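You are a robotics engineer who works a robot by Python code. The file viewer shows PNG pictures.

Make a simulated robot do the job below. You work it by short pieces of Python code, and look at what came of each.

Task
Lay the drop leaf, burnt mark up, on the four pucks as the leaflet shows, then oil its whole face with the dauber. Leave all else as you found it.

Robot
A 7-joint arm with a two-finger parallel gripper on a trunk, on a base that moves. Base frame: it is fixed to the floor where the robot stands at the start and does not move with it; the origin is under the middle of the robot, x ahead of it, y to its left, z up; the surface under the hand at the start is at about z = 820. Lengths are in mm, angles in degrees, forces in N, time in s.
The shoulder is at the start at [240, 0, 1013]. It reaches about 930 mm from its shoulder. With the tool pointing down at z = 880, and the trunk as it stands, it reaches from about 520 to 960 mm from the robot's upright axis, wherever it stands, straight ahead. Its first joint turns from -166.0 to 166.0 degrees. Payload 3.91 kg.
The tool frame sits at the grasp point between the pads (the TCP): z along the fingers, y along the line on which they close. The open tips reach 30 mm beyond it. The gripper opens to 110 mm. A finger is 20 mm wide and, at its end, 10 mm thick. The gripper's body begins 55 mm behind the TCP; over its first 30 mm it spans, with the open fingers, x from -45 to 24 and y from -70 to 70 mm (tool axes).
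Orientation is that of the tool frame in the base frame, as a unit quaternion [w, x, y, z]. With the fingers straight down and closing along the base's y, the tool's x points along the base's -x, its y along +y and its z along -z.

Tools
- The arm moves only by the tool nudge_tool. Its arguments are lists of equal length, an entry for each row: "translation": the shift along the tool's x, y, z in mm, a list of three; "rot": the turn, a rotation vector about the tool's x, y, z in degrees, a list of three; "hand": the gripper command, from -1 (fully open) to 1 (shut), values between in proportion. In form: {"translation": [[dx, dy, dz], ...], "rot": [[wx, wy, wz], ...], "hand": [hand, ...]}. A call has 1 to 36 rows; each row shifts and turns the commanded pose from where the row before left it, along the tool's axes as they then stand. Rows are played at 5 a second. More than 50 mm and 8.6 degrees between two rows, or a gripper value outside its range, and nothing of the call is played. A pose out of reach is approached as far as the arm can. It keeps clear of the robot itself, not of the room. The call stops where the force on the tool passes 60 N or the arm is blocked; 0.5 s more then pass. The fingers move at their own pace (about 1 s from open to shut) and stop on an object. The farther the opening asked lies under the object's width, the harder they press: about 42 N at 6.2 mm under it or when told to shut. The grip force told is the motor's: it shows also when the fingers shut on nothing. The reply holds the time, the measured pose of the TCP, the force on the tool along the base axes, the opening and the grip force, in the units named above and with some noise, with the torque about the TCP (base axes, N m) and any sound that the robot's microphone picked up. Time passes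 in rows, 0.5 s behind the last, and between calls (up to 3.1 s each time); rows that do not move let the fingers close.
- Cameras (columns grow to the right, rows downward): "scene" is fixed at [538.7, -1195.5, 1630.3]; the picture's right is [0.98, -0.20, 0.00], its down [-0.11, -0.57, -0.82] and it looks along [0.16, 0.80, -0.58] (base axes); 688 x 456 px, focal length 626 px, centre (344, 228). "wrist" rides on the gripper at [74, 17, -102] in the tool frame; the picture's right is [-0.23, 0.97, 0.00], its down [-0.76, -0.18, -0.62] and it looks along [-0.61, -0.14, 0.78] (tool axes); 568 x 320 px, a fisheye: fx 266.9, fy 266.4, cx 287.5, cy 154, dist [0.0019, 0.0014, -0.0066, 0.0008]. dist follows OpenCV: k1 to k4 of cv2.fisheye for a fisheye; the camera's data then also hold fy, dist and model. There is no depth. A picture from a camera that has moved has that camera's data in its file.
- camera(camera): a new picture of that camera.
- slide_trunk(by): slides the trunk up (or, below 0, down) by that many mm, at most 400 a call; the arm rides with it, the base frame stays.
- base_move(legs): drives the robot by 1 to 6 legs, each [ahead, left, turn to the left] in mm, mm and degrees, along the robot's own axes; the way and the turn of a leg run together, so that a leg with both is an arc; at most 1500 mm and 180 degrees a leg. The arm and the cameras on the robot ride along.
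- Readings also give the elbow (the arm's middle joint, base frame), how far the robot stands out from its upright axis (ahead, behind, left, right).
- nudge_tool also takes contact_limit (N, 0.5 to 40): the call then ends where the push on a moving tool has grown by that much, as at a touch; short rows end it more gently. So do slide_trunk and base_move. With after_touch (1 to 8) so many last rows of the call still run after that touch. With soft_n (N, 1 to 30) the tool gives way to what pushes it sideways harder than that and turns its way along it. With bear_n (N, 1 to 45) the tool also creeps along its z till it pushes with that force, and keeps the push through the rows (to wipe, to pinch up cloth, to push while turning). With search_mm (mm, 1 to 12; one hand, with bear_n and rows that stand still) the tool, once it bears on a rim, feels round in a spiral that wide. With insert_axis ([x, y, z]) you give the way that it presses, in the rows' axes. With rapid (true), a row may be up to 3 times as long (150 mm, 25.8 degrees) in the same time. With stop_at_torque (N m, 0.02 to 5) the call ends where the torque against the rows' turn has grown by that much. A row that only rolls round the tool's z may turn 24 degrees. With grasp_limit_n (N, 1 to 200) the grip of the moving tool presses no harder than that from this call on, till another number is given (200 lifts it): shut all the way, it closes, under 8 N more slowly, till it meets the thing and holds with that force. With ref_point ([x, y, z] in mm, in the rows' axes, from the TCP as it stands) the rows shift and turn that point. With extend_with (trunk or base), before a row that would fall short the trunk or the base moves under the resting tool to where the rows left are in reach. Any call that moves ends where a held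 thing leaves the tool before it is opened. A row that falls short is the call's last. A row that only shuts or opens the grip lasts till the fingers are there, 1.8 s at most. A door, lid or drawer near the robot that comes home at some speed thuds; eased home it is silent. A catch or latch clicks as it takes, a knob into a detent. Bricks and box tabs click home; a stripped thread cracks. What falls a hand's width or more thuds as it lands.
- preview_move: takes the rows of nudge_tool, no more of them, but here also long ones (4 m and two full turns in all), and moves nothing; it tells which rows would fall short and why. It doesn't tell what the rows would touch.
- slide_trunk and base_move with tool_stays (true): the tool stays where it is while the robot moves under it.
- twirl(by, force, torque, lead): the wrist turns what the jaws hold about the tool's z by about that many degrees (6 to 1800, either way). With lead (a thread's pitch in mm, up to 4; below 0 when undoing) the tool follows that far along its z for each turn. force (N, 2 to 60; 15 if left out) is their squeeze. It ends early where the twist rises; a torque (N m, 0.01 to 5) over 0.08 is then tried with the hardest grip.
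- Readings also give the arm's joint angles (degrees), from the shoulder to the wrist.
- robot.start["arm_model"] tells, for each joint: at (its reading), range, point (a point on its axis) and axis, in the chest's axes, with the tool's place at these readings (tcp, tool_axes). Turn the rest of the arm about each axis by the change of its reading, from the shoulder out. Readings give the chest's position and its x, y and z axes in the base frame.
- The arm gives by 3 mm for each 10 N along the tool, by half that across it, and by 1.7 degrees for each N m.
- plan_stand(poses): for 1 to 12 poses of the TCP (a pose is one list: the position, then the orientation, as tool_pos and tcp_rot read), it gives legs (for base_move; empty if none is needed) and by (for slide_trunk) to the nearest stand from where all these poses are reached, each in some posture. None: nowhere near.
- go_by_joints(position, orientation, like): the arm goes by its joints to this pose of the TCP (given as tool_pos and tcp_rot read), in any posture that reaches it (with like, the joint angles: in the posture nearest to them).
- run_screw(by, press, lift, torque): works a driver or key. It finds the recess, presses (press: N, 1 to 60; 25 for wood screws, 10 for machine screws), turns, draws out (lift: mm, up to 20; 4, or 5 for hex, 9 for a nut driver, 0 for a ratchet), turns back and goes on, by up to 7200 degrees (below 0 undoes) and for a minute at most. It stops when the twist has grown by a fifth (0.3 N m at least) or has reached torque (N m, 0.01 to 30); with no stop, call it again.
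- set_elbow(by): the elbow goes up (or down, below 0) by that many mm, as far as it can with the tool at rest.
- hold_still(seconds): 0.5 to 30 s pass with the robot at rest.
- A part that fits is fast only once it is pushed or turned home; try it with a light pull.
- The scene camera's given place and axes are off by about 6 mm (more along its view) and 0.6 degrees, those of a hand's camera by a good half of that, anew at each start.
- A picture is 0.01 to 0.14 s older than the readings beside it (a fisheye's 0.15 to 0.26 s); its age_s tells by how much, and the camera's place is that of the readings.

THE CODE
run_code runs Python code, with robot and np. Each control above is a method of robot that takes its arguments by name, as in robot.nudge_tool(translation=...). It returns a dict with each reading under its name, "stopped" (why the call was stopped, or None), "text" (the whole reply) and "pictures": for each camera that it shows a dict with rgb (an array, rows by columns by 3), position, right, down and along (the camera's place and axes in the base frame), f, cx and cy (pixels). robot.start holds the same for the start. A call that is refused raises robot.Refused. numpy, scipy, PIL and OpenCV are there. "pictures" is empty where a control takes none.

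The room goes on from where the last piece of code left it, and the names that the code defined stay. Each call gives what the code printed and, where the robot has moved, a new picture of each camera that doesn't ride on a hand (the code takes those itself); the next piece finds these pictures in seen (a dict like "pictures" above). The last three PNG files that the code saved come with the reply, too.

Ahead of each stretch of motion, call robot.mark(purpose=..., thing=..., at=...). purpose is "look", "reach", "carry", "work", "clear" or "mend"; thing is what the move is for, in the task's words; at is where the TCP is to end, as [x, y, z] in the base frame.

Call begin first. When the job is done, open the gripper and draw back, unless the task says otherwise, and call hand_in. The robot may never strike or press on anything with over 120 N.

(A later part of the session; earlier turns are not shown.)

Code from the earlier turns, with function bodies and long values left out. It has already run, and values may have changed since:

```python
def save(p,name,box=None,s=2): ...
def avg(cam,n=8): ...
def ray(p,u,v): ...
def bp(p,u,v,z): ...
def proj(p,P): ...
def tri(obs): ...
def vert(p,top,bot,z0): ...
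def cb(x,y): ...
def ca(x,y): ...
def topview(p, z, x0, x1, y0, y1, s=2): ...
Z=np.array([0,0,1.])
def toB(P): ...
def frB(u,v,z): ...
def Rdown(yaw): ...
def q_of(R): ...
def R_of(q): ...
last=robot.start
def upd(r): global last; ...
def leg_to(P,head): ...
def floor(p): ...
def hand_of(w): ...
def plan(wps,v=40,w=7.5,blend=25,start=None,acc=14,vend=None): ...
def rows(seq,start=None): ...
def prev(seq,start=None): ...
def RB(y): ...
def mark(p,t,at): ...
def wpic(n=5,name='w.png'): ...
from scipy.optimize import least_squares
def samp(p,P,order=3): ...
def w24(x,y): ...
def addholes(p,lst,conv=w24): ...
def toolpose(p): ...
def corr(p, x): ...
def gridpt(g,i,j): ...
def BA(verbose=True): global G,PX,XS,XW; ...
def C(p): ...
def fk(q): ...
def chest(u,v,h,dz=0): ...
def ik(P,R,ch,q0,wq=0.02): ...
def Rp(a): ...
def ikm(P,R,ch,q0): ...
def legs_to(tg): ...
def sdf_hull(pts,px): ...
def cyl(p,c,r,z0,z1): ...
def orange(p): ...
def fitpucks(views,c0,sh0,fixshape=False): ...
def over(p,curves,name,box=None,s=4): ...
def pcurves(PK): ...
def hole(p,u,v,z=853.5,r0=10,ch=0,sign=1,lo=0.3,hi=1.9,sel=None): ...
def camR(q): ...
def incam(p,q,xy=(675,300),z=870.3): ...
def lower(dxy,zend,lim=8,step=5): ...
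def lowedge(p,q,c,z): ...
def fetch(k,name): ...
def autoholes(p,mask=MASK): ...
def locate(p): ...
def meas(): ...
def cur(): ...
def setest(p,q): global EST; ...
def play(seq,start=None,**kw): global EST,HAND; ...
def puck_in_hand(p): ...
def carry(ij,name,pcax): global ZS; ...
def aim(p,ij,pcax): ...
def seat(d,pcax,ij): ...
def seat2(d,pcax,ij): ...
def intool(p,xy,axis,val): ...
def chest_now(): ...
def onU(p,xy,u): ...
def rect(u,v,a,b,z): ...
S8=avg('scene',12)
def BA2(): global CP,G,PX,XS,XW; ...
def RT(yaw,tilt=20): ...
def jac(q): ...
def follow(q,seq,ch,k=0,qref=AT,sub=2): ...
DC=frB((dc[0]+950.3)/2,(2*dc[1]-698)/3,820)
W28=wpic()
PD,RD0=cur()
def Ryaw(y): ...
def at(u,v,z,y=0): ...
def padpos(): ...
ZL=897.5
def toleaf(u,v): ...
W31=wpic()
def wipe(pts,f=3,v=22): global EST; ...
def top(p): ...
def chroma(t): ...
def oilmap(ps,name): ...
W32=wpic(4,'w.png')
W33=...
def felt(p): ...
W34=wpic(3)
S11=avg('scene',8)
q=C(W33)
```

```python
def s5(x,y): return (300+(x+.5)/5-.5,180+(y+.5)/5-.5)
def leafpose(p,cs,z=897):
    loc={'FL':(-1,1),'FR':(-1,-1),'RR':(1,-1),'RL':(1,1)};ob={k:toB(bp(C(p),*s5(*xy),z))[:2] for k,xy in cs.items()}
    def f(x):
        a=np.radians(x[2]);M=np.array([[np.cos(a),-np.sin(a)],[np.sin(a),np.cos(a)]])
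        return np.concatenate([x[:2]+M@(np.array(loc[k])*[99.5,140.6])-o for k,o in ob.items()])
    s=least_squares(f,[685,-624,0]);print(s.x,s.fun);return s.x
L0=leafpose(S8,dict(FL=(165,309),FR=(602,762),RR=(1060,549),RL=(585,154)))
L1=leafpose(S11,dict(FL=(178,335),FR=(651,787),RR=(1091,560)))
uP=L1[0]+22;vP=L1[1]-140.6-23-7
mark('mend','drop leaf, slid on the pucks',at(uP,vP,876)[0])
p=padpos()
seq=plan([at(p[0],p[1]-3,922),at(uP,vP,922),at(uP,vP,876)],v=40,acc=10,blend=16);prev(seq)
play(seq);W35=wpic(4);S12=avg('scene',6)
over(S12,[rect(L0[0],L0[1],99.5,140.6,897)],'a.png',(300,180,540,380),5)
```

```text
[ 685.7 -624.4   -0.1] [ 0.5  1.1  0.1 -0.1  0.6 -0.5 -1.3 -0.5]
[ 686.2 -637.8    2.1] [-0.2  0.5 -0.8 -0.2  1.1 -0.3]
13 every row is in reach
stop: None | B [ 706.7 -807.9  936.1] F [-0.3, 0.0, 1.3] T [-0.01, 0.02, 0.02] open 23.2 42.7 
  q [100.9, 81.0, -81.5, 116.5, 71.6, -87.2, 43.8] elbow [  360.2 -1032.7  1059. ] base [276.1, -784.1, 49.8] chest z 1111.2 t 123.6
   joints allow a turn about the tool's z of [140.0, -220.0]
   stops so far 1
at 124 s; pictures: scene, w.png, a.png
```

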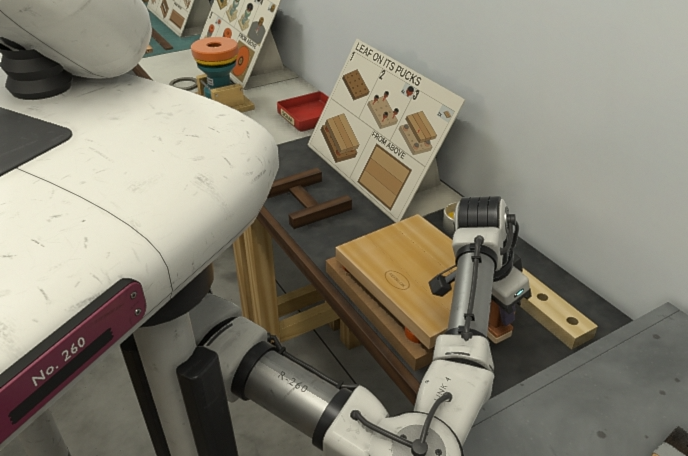

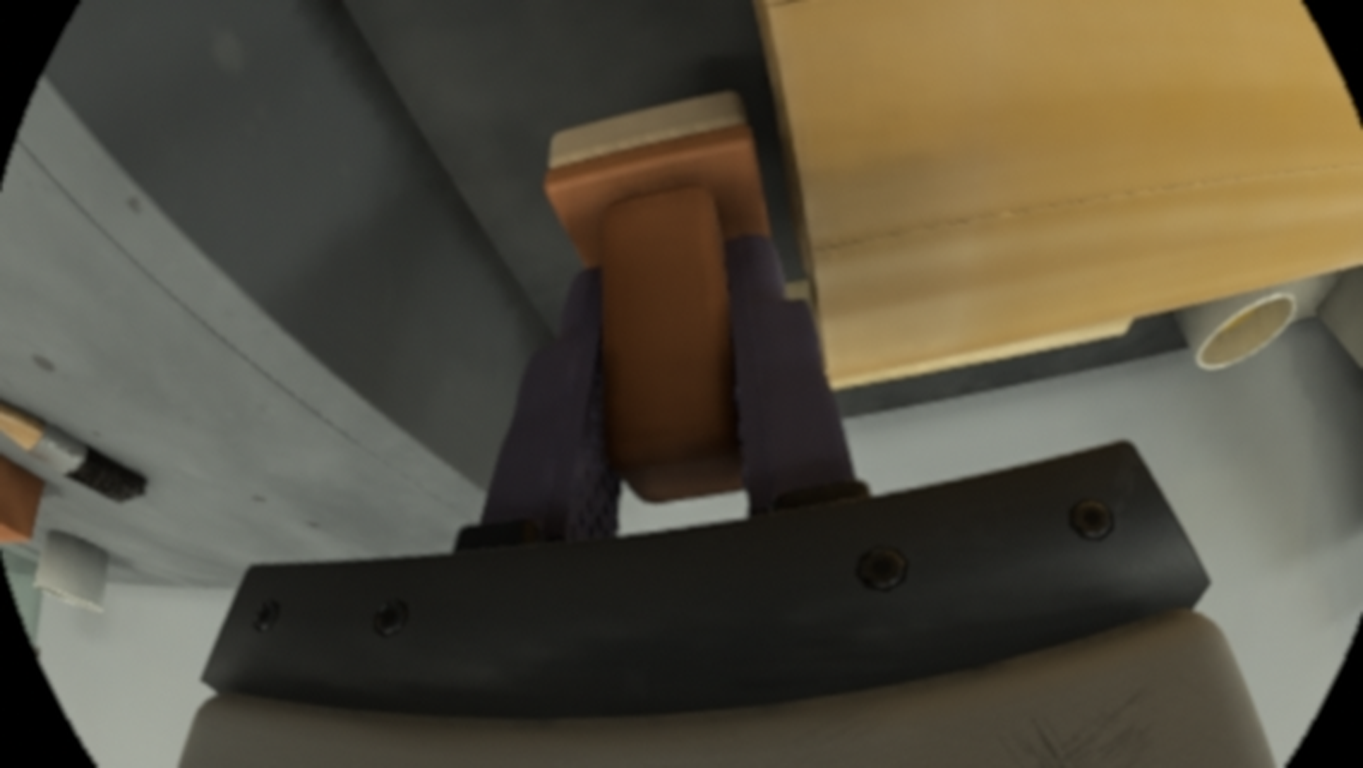

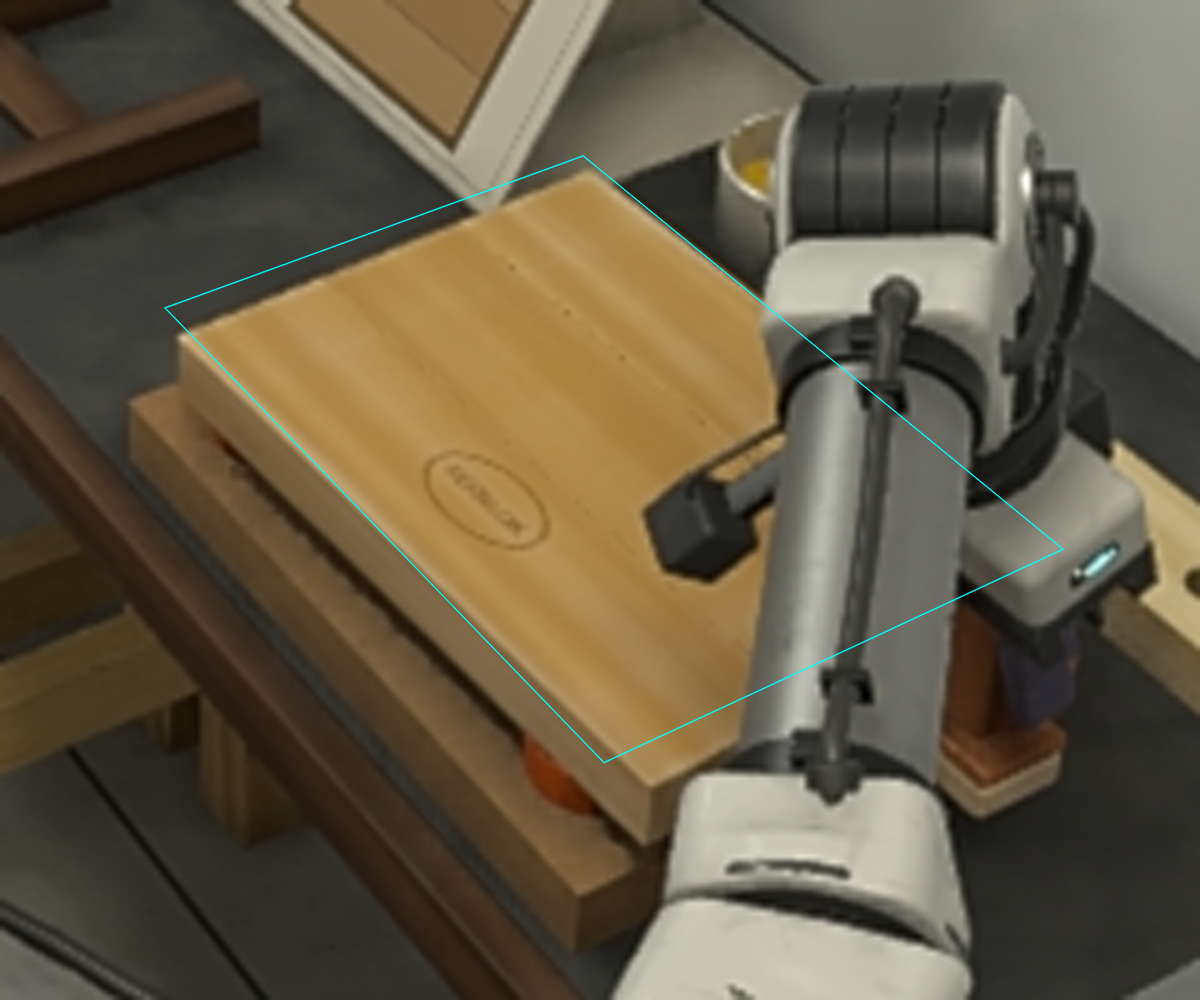

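```python
L1=leafpose(S12,dict(FL=(178,335),FR=(651,787),RL=(589,168)))
mark('mend','drop leaf, slid on the pucks',at(669.5,-787.5,876)[0])
seq=[at(u,v,876) for u,v in [(700,-808),(686,-807),(677,-805),(675,-800.5),(673,-796),(671,-791.5),(669.5,-787.8)]]
play(seq);W36=wpic(3);S13=avg('scene',6)
over(S13,[rect(L0[0],L0[1],99.5,140.6,897)],'a.png',(300,180,540,380),5)
```

```text
[ 687.2 -637.4    2.2] [ 0.4  0.7  0.4 -0.  -0.9 -0.7]
stop: None | B [ 666.6 -786.8  936.5] F [0.5, -0.9, -0.2] T [-0.12, -0.02, -0.04] open 23.2 41.8 
  q [103.3, 79.9, -81.4, 124.7, 71.4, -89.6, 49.2] elbow [  348.4 -1038.9  1051. ] base [276.1, -784.1, 49.8] chest z 1111.1 t 125.6
   joints allow a turn about the tool's z of [130.0, -220.0]
   stops so far 1
at 126 s; pictures: scene, w.png, a.png
```

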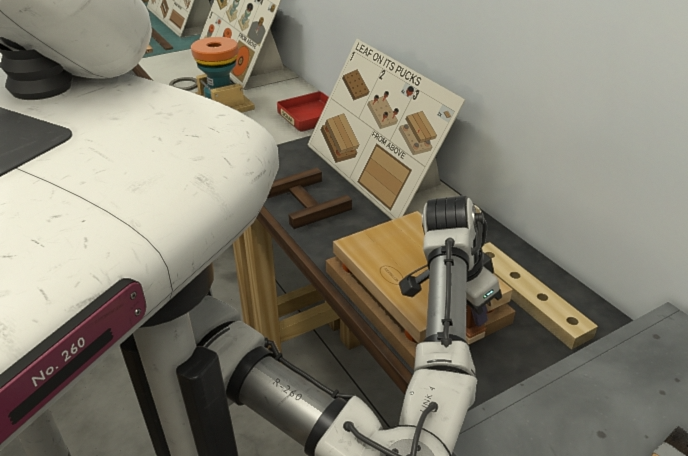

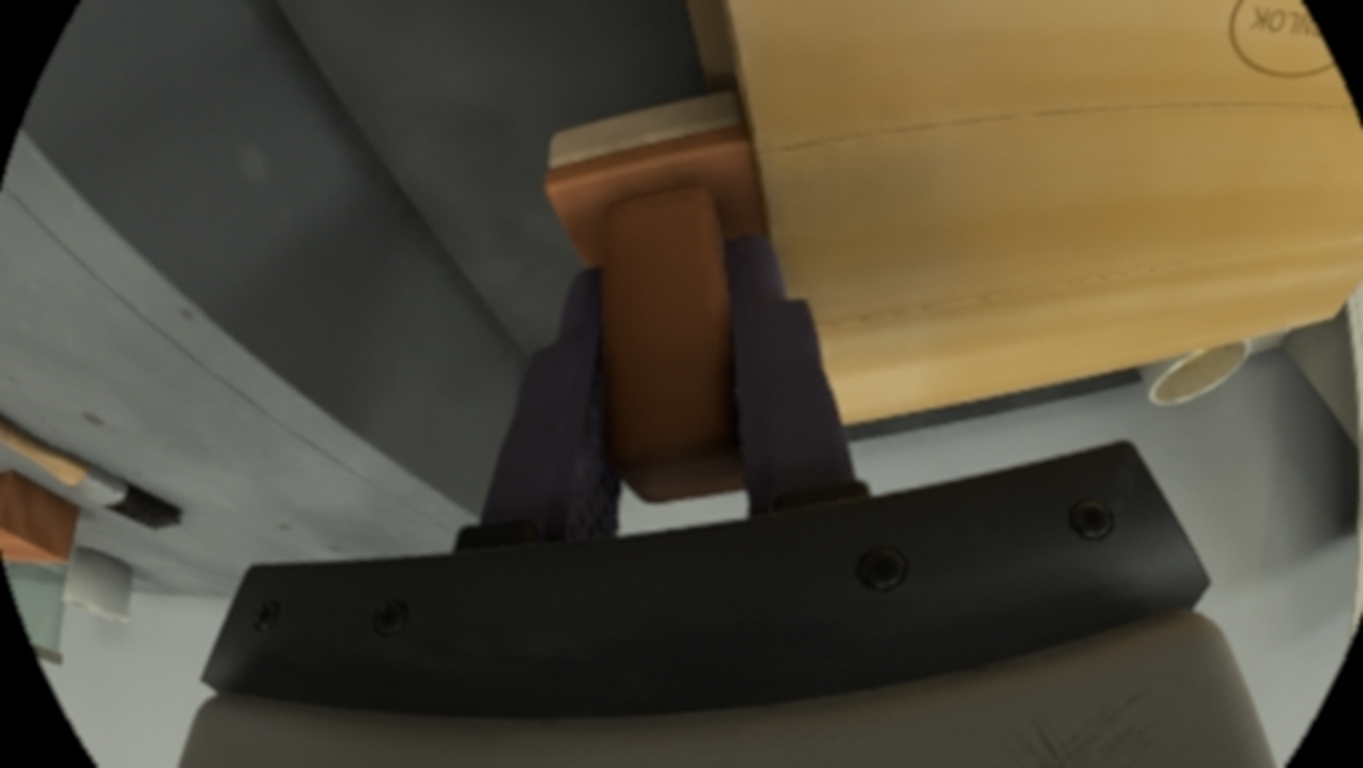

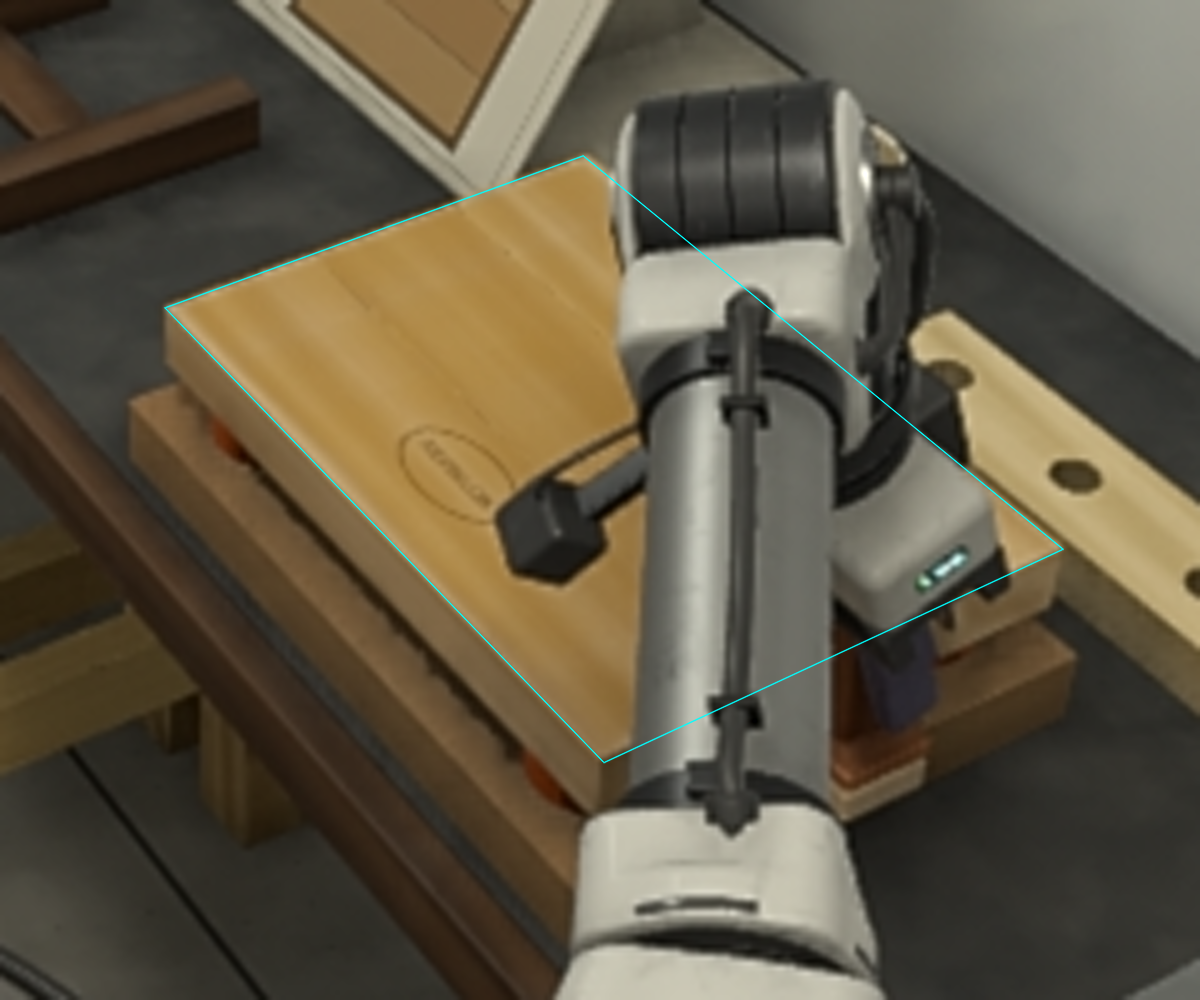

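```python
oilmap([W36,S13],'a.png');print(felt(W36),felt(W35))
```

```text
(array([90., 77., 55.]), np.float64(0.61)) (array([107.,  92.,  66.]), np.float64(0.62))
at 126 s; pictures: a.png
```

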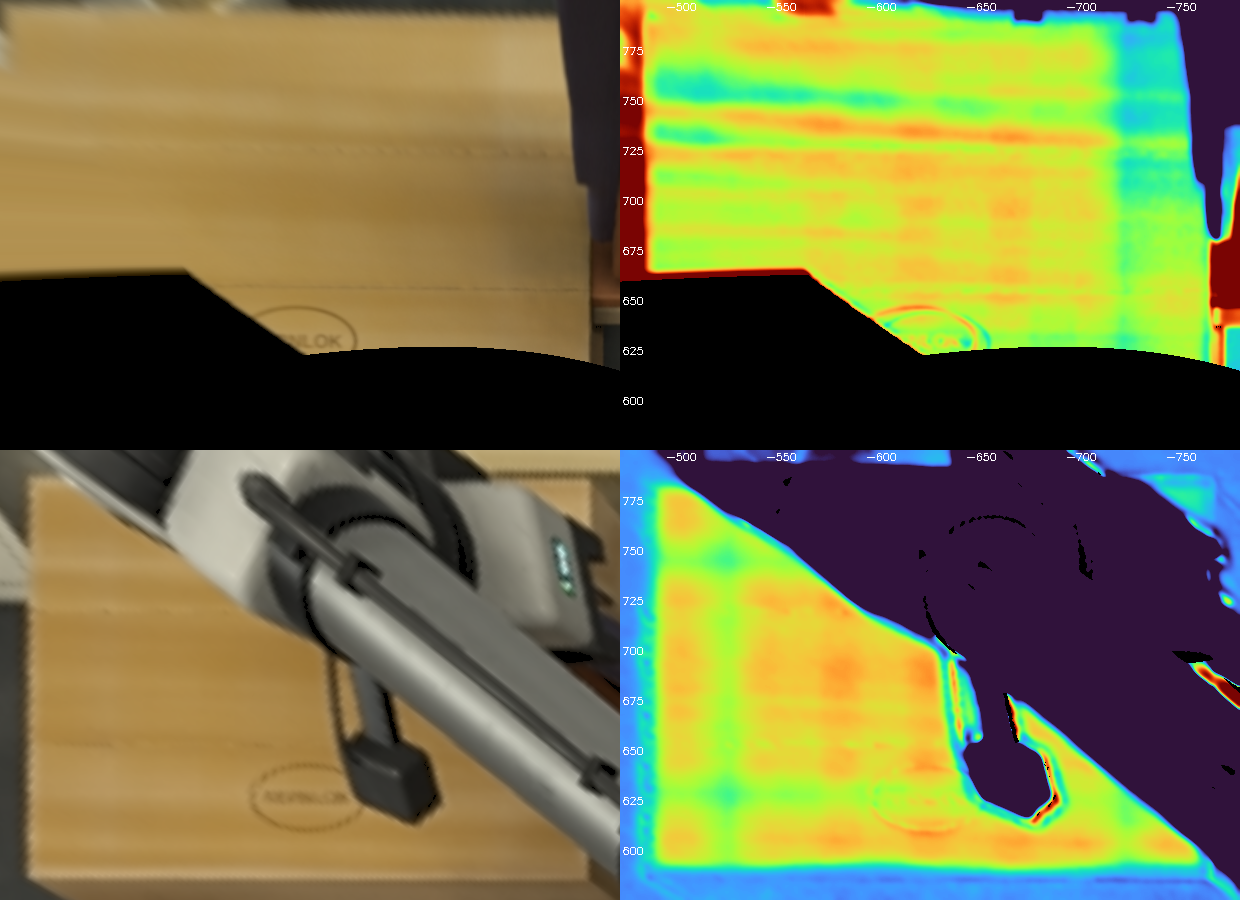

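```python
def wipe(pts,f=2.5,v=12):
    P,R=cur();z=padpos()[2];R0=Ryaw(0);st=(P,R0)
    seq=plan([at(u,v_,z) for u,v_ in pts],v=v,acc=6,blend=5,start=st)
    mark('work','oil the leaf with the dauber',seq[-1][0]);print(len(seq),'rows')
    return play(seq,start=st,bear_n=f,insert_axis=[float(a) for a in R0.T@(-Z)])
mark('carry','dauber to the leaf',at(682,-742,ZL)[0])
play(plan([at(669.5,-793,890),at(672,-791,914),at(682,-742,914),at(682,-742,904)],v=24,acc=9,blend=10))
play([at(682,-742,z) for z in (901.5,899.5,898,896.5)],contact_limit=3);print(padpos())
try:
    wipe([(769,-742),(769,-690)]);print(padpos())
except robot.Refused as e: print('refused',e)
W37=wpic(3);S14=avg('scene',6);oilmap([W37,S14],'b.png');print(felt(W37))
over(S14,[rect(L0[0],L0[1],99.5,140.6,897)],'a.png',(300,180,540,380),5)
```

```text
stop: None | B [ 678.6 -740.4  965.1] F [-0.4, 0.3, -1.0] T [0.0, 0.04, -0.03] open 23.2 41.9 
  q [95.4, 82.0, -77.8, 123.4, 73.1, -92.9, 55.1] elbow [  391.3 -1019.9  1068.9] base [276.1, -784.1, 49.8] chest z 1111.1 t 127.2
   joints allow a turn about the tool's z of [120.0, -230.0]
   stops so far 1
stop: stopped in row 4: the force on the tool changed by as much as was asked; the commanded pose now lies on the row's line, as far along as the tool got | B [ 680.5 -741.5  961.7] F [-0.5, 0.0, 1.6] T [0.02, 0.03, -0.01] open 23.2 42.5 
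  q [95.4, 81.7, -78.3, 123.3, 72.6, -92.7, 54.9] elbow [  392.4 -1020.2  1064.7] base [276.1, -784.1, 49.8] chest z 1111.1 t 128.6
   joints allow a turn about the tool's z of [120.0, -230.0]
   stops so far 1
   stopped in row 4 the force on the tool changed by as much as was asked; the commanded pose now lies on the row's line, as far along as the tool got
[ 683.  -741.1  899.1]
13 rows
stop: None | B [ 766.1 -691.2  962. ] F [0.3, -1.7, 1.7] T [-0.11, -0.02, 0.01] open 23.2 42.5 
  q [80.0, 82.4, -77.7, 106.2, 69.6, -92.0, 53.0] elbow [ 464.4 -959.4 1070.1] base [276.1, -784.1, 49.8] chest z 1111.2 t 131.6
   joints allow a turn about the tool's z of [130.0, -230.0]
   stops so far 1
[ 768.4 -691.3  899.4]
(array([103.,  84.,  58.]), np.float64(0.56))
at 132 s; pictures: scene, w.png, b.png, a.png
```

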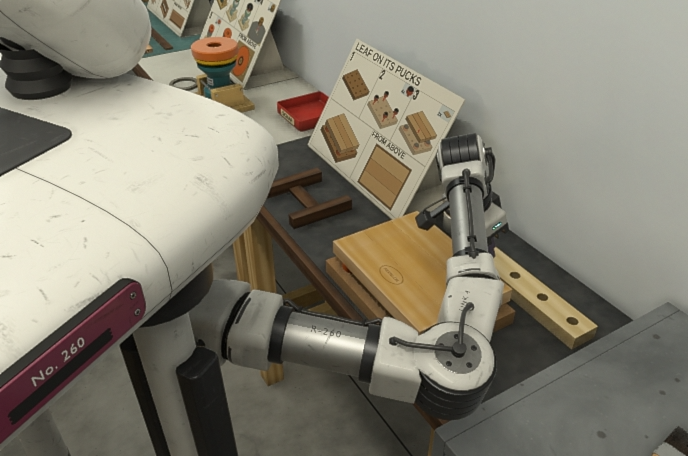

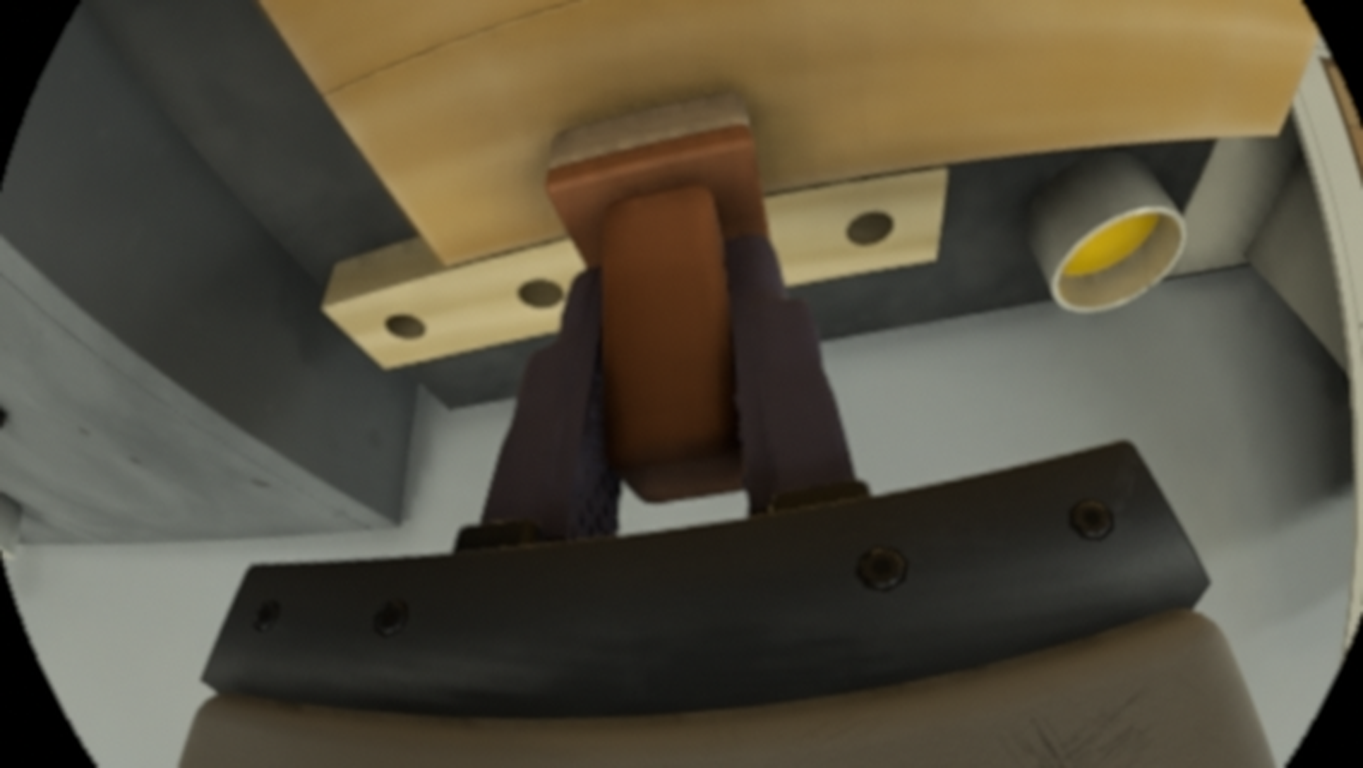

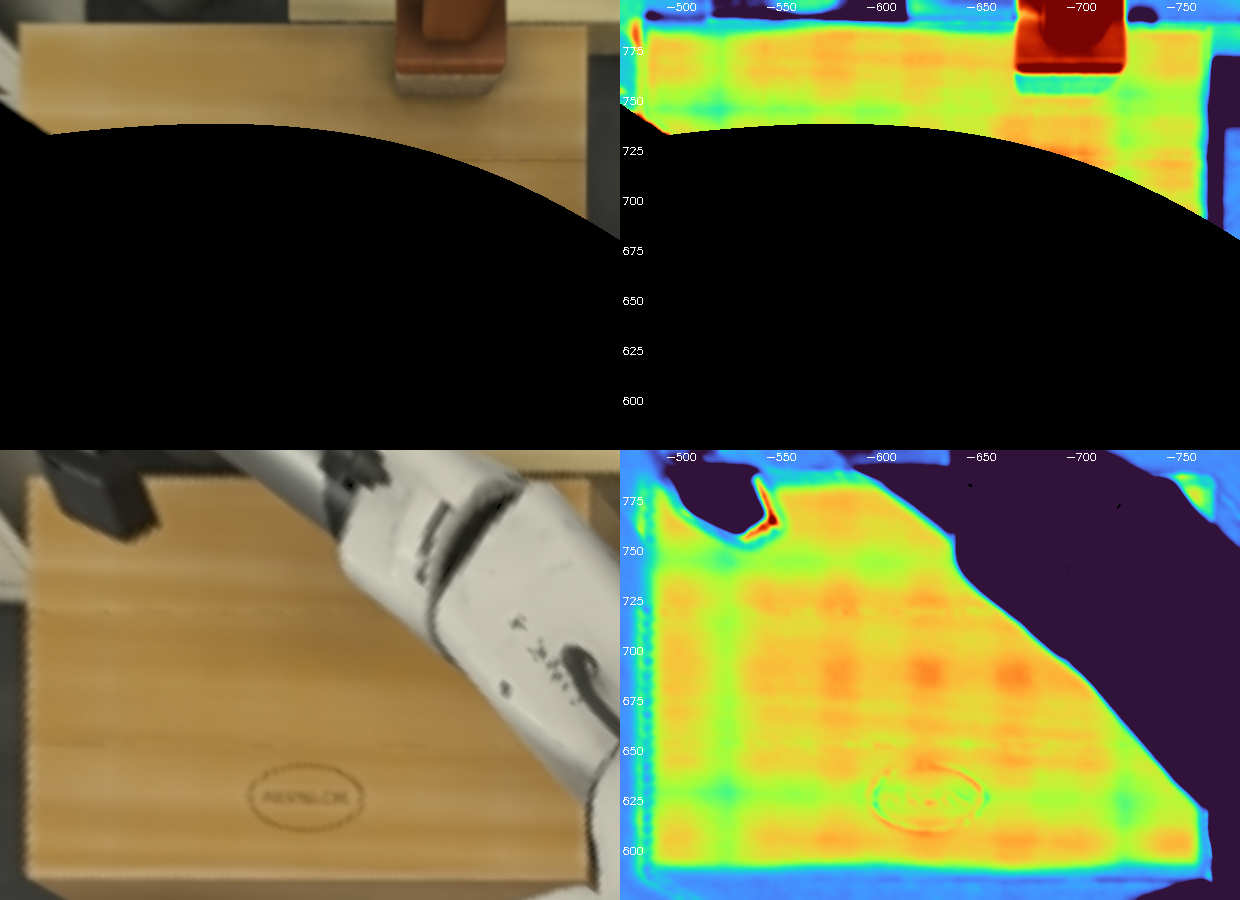

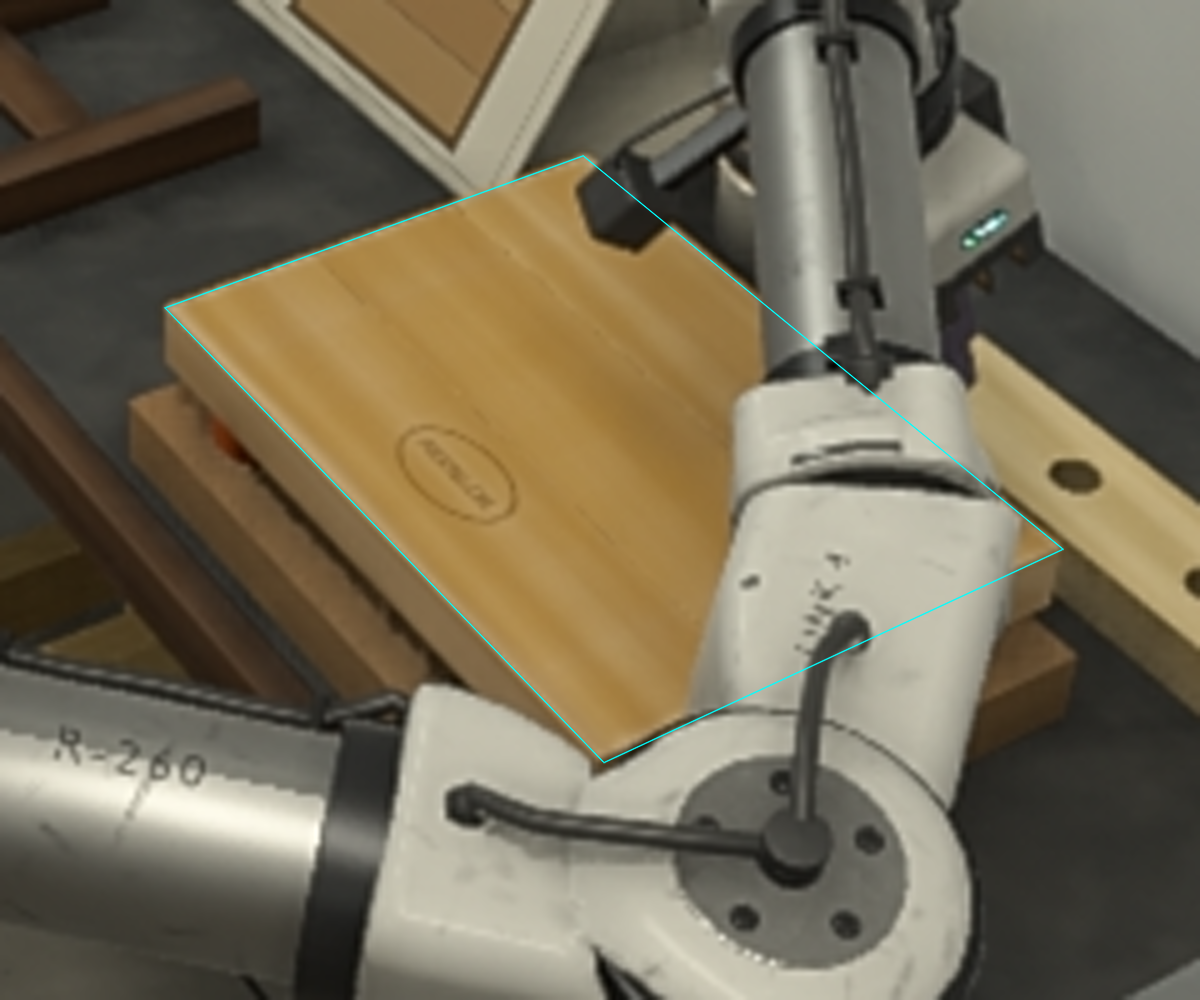

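```python
wipe([(769,-512)],v=16);p=padpos();print(p)
d=toB(DC)
mark('carry','dauber back to its place',PD)
seq=plan([at(p[0],p[1]-2,920,0),at(d[0]-8,d[1]+4,915,7.7),at(d[0],d[1],829,7.7)],v=38,acc=10,blend=20);prev(seq)
play(seq)
W38=wpic(3);S15=avg('scene',6);oilmap([S15],'b.png')
over(S15,[rect(L0[0],L0[1],99.5,140.6,897)],'a.png',(300,180,540,380),5)
```

```text
13 rows
stop: None | B [ 767.  -512.   961.5] F [0.0, -0.9, 2.7] T [-0.07, 0.0, 0.0] open 23.2 41.6 
  q [55.9, 82.9, -77.3, 97.5, 65.4, -96.2, 67.4] elbow [ 548.7 -830.7 1074.4] base [276.1, -784.0, 49.8] chest z 1111.2 t 134.5
   joints allow a turn about the tool's z of [120.0, -240.0]
   stops so far 1
[ 769.3 -512.1  898.9]
13 every row is in reach
stop: None | B [ 950.  -698.   889.1] F [0.3, 0.6, -0.3] T [0.03, -0.01, 0.0] open 23.2 41.9 
  q [56.8, 80.2, -76.0, 54.8, 67.3, -76.6, 19.4] elbow [ 543.6 -837.4 1058.3] base [276.1, -784.1, 49.8] chest z 1111.1 t 137.6
   joints allow a turn about the tool's z of [160.0, -190.0]
   stops so far 1
at 138 s; pictures: scene, w.png, b.png, a.png
```

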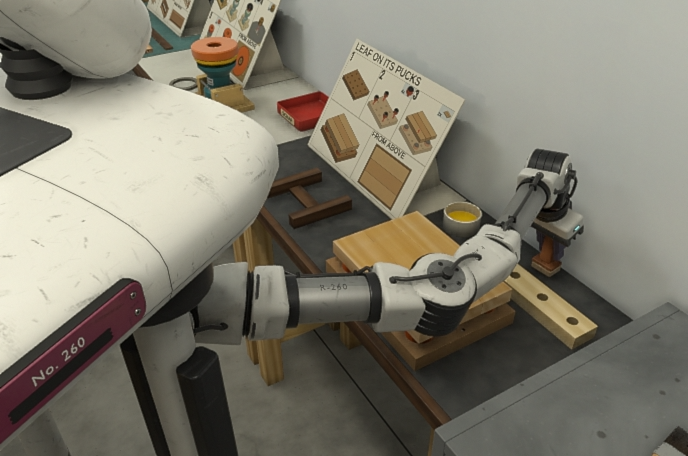

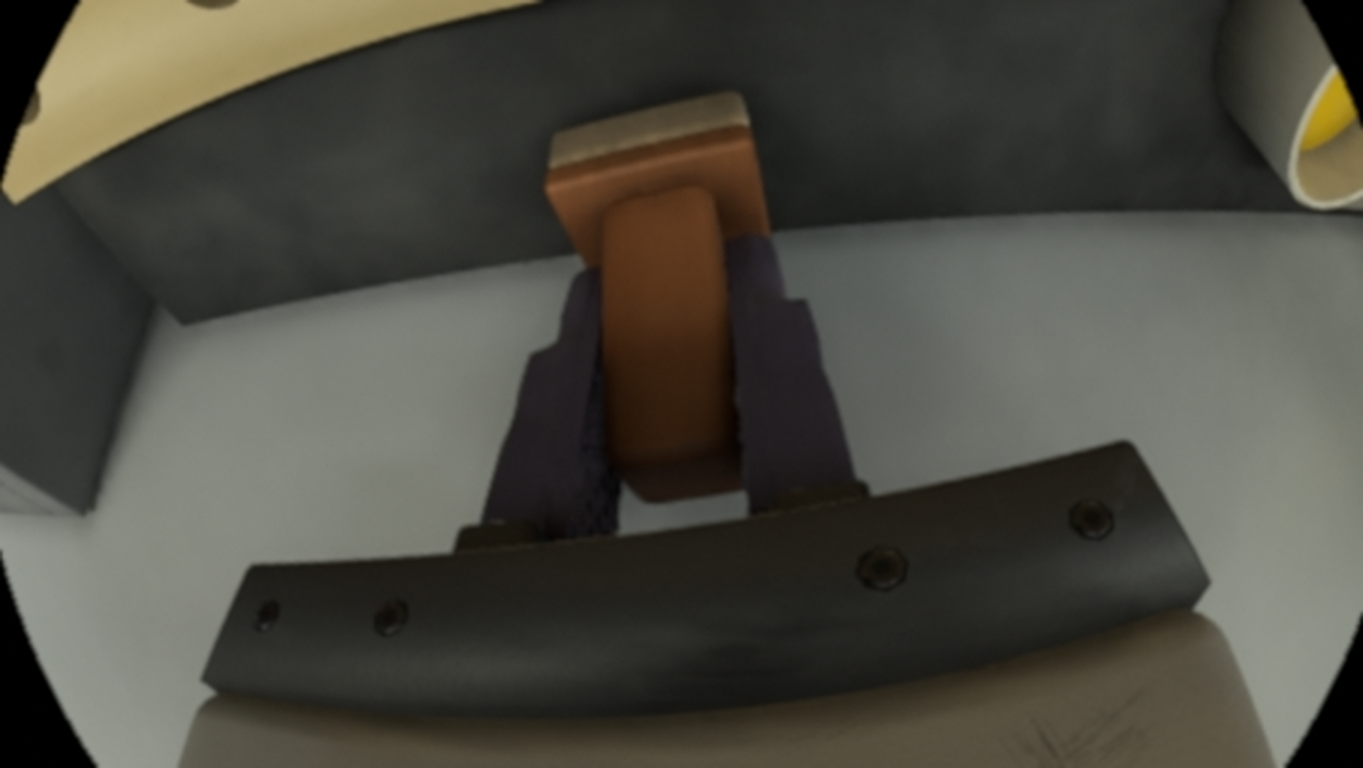

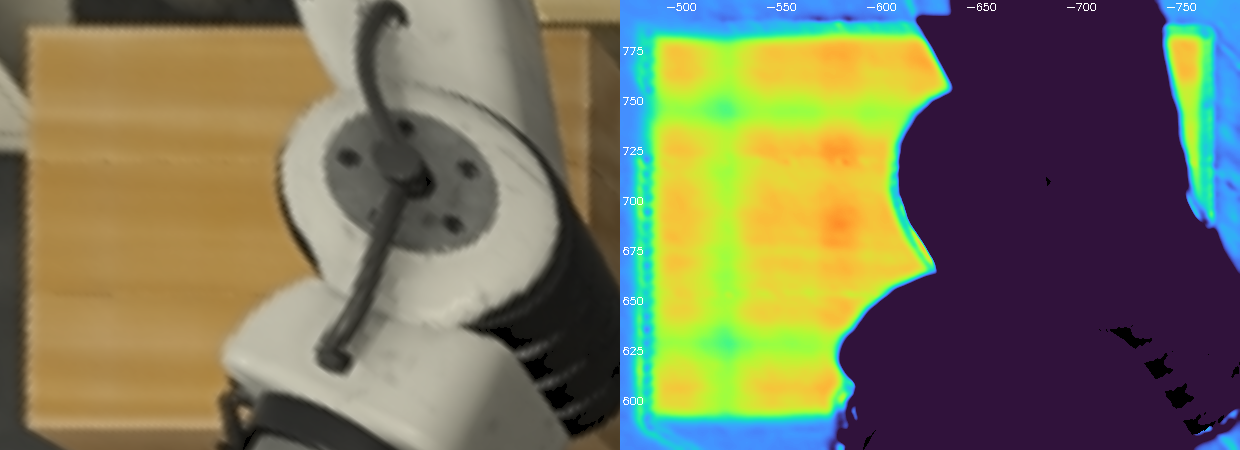

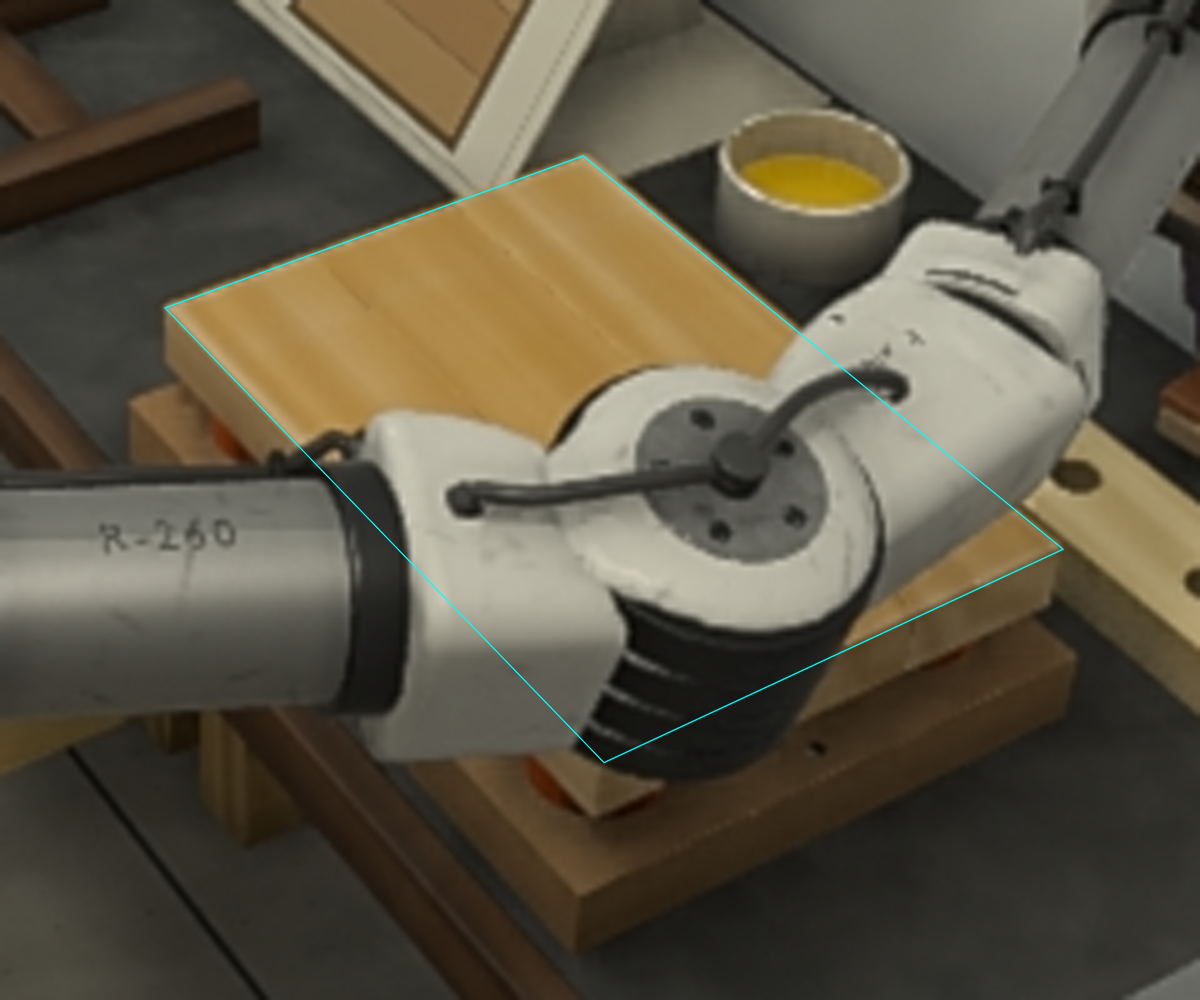

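```python
r=play([at(d[0],d[1],z,7.7) for z in (825,822.5,820.5,819.5)],contact_limit=2.5);print(padpos())
P,R=cur();END=frB(605,-500,1045)
mark('clear','dauber',END)
seq=[(P,R,hand_of(55))]+plan([(P-R[:,2]*85,None,hand_of(55)),(END,RT(-10),-1.0)],v=42,acc=12,blend=35)
play(seq)
W39=wpic(5);S16=avg('scene',8);oilmap([W39,S16],'b.png')
im=np.concatenate([S8['rgb'][20:380,230:640],S16['rgb'][20:380,230:640]],1);save(im,'a.png',s=1.9)
```

```text
stop: stopped in row 4: the force on the tool changed by as much as was asked; the commanded pose now lies on the row's line, as far along as the tool got | B [ 949.2 -698.7  881.9] F [-0.2, -0.6, 0.5] T [0.01, -0.03, 0.01] open 23.2 42.1 
  q [56.8, 79.5, -76.0, 54.6, 67.1, -76.1, 18.9] elbow [ 543.8 -836.4 1051.5] base [276.1, -784.0, 49.8] chest z 1111.1 t 139.4
   joints allow a turn about the tool's z of [160.0, -190.0]
   stops so far 1
   stopped in row 4 the force on the tool changed by as much as was asked; the commanded pose now lies on the row's line, as far along as the tool got
[ 951.2 -698.1  819.3]
stop: None | B [ 605.2 -499.1 1045.3] F [0.6, 0.6, -0.1] T [0.0, 0.01, -0.02] open 109.9 0.0 
  q [59.0, 102.4, -76.4, 121.3, 87.8, -99.6, 102.4] elbow [ 531.  -846.9 1195.2] base [276.1, -784.1, 49.8] chest z 1111.1 t 143.2
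   joints allow a turn about the tool's z of [70.0, -270.0]
   stops so far 1
at 143 s; pictures: scene, w.png, b.png, a.png
```

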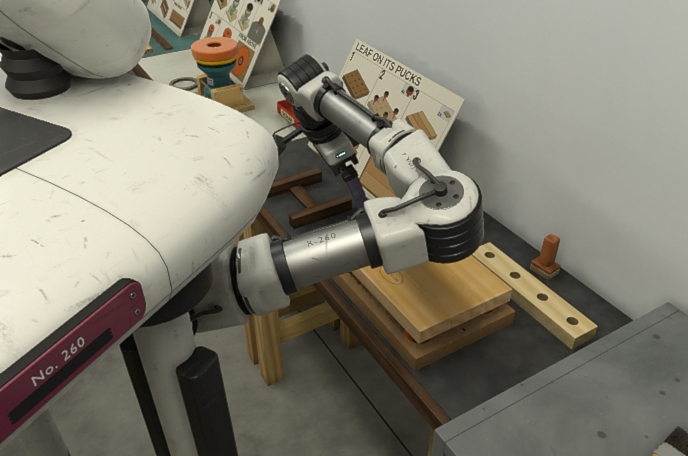

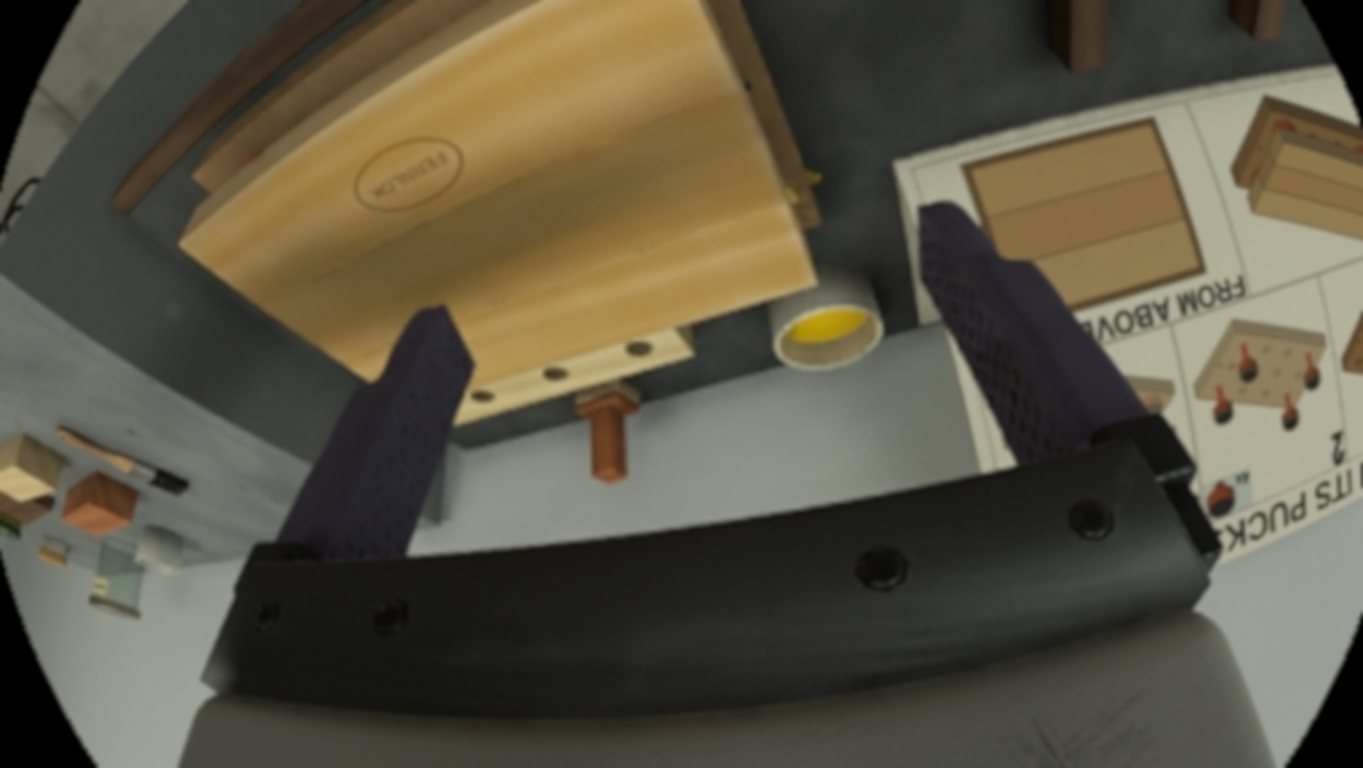

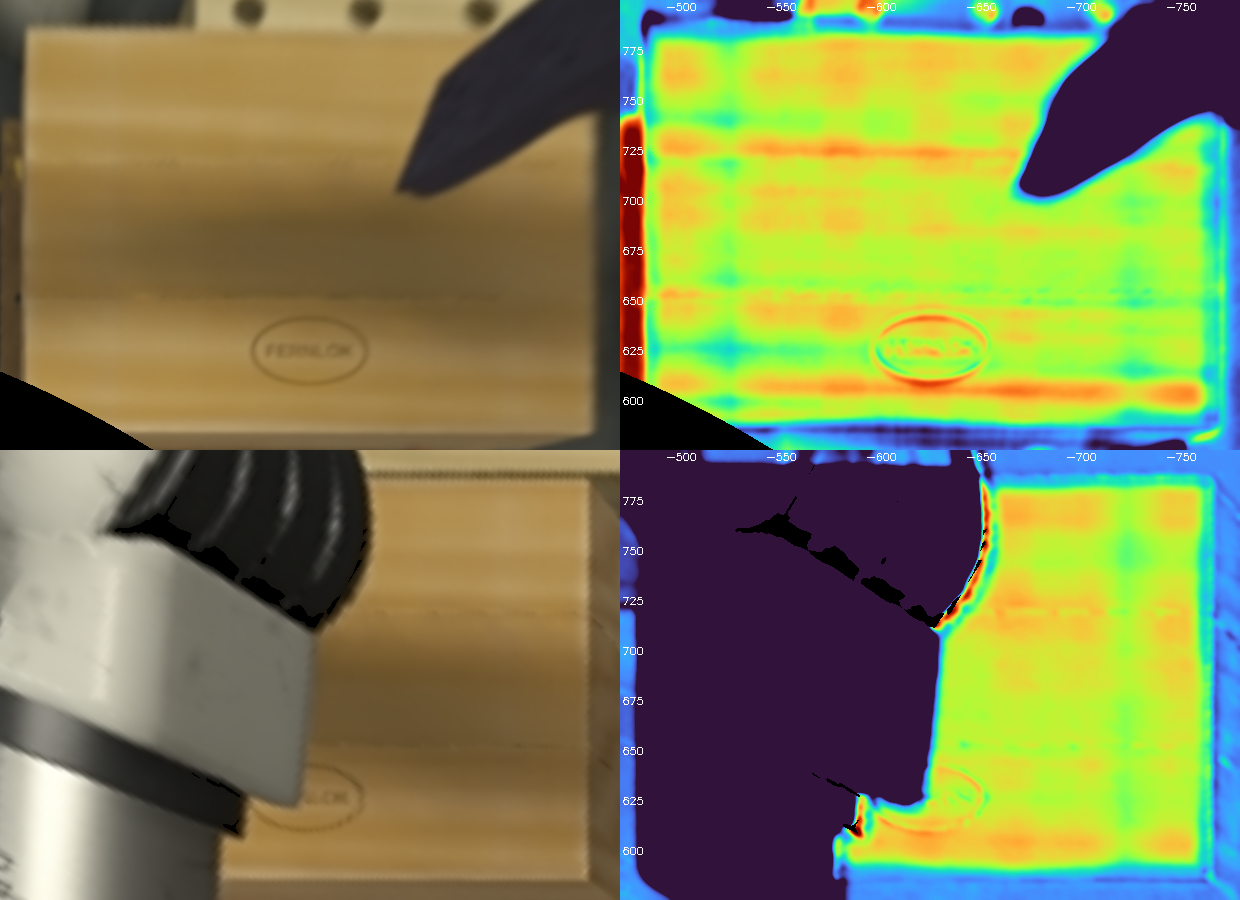

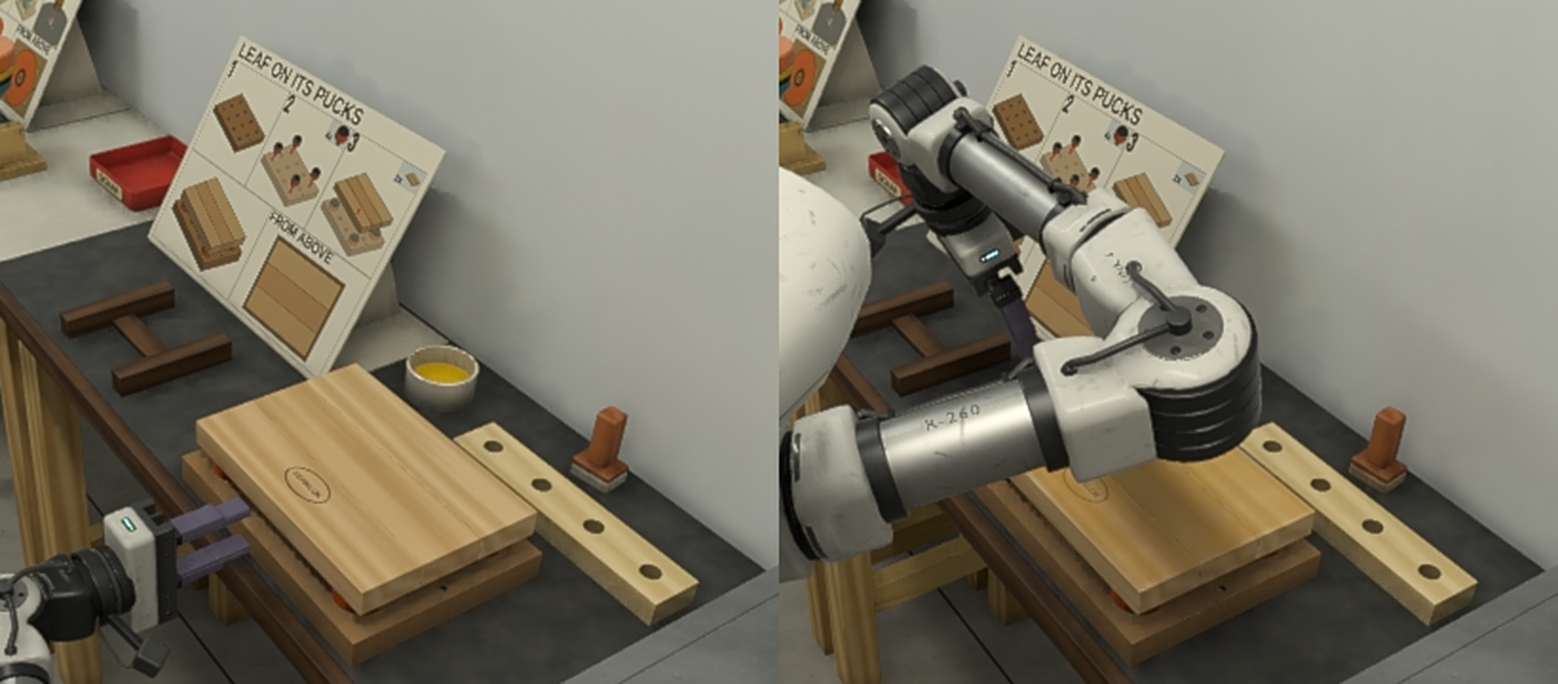

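```python
a=(np.clip(W39['rgb']/255,0,1)**0.7*255);save(a,'a.png',(285,40,395,160),8)
over(S16,[rect(L0[0],L0[1],99.5,140.6,897),rect(G[0],G[1],110,150,847.5)],'b.png',(300,180,540,380),4)
```

```text
at 143 s; pictures: a.png, b.png
```

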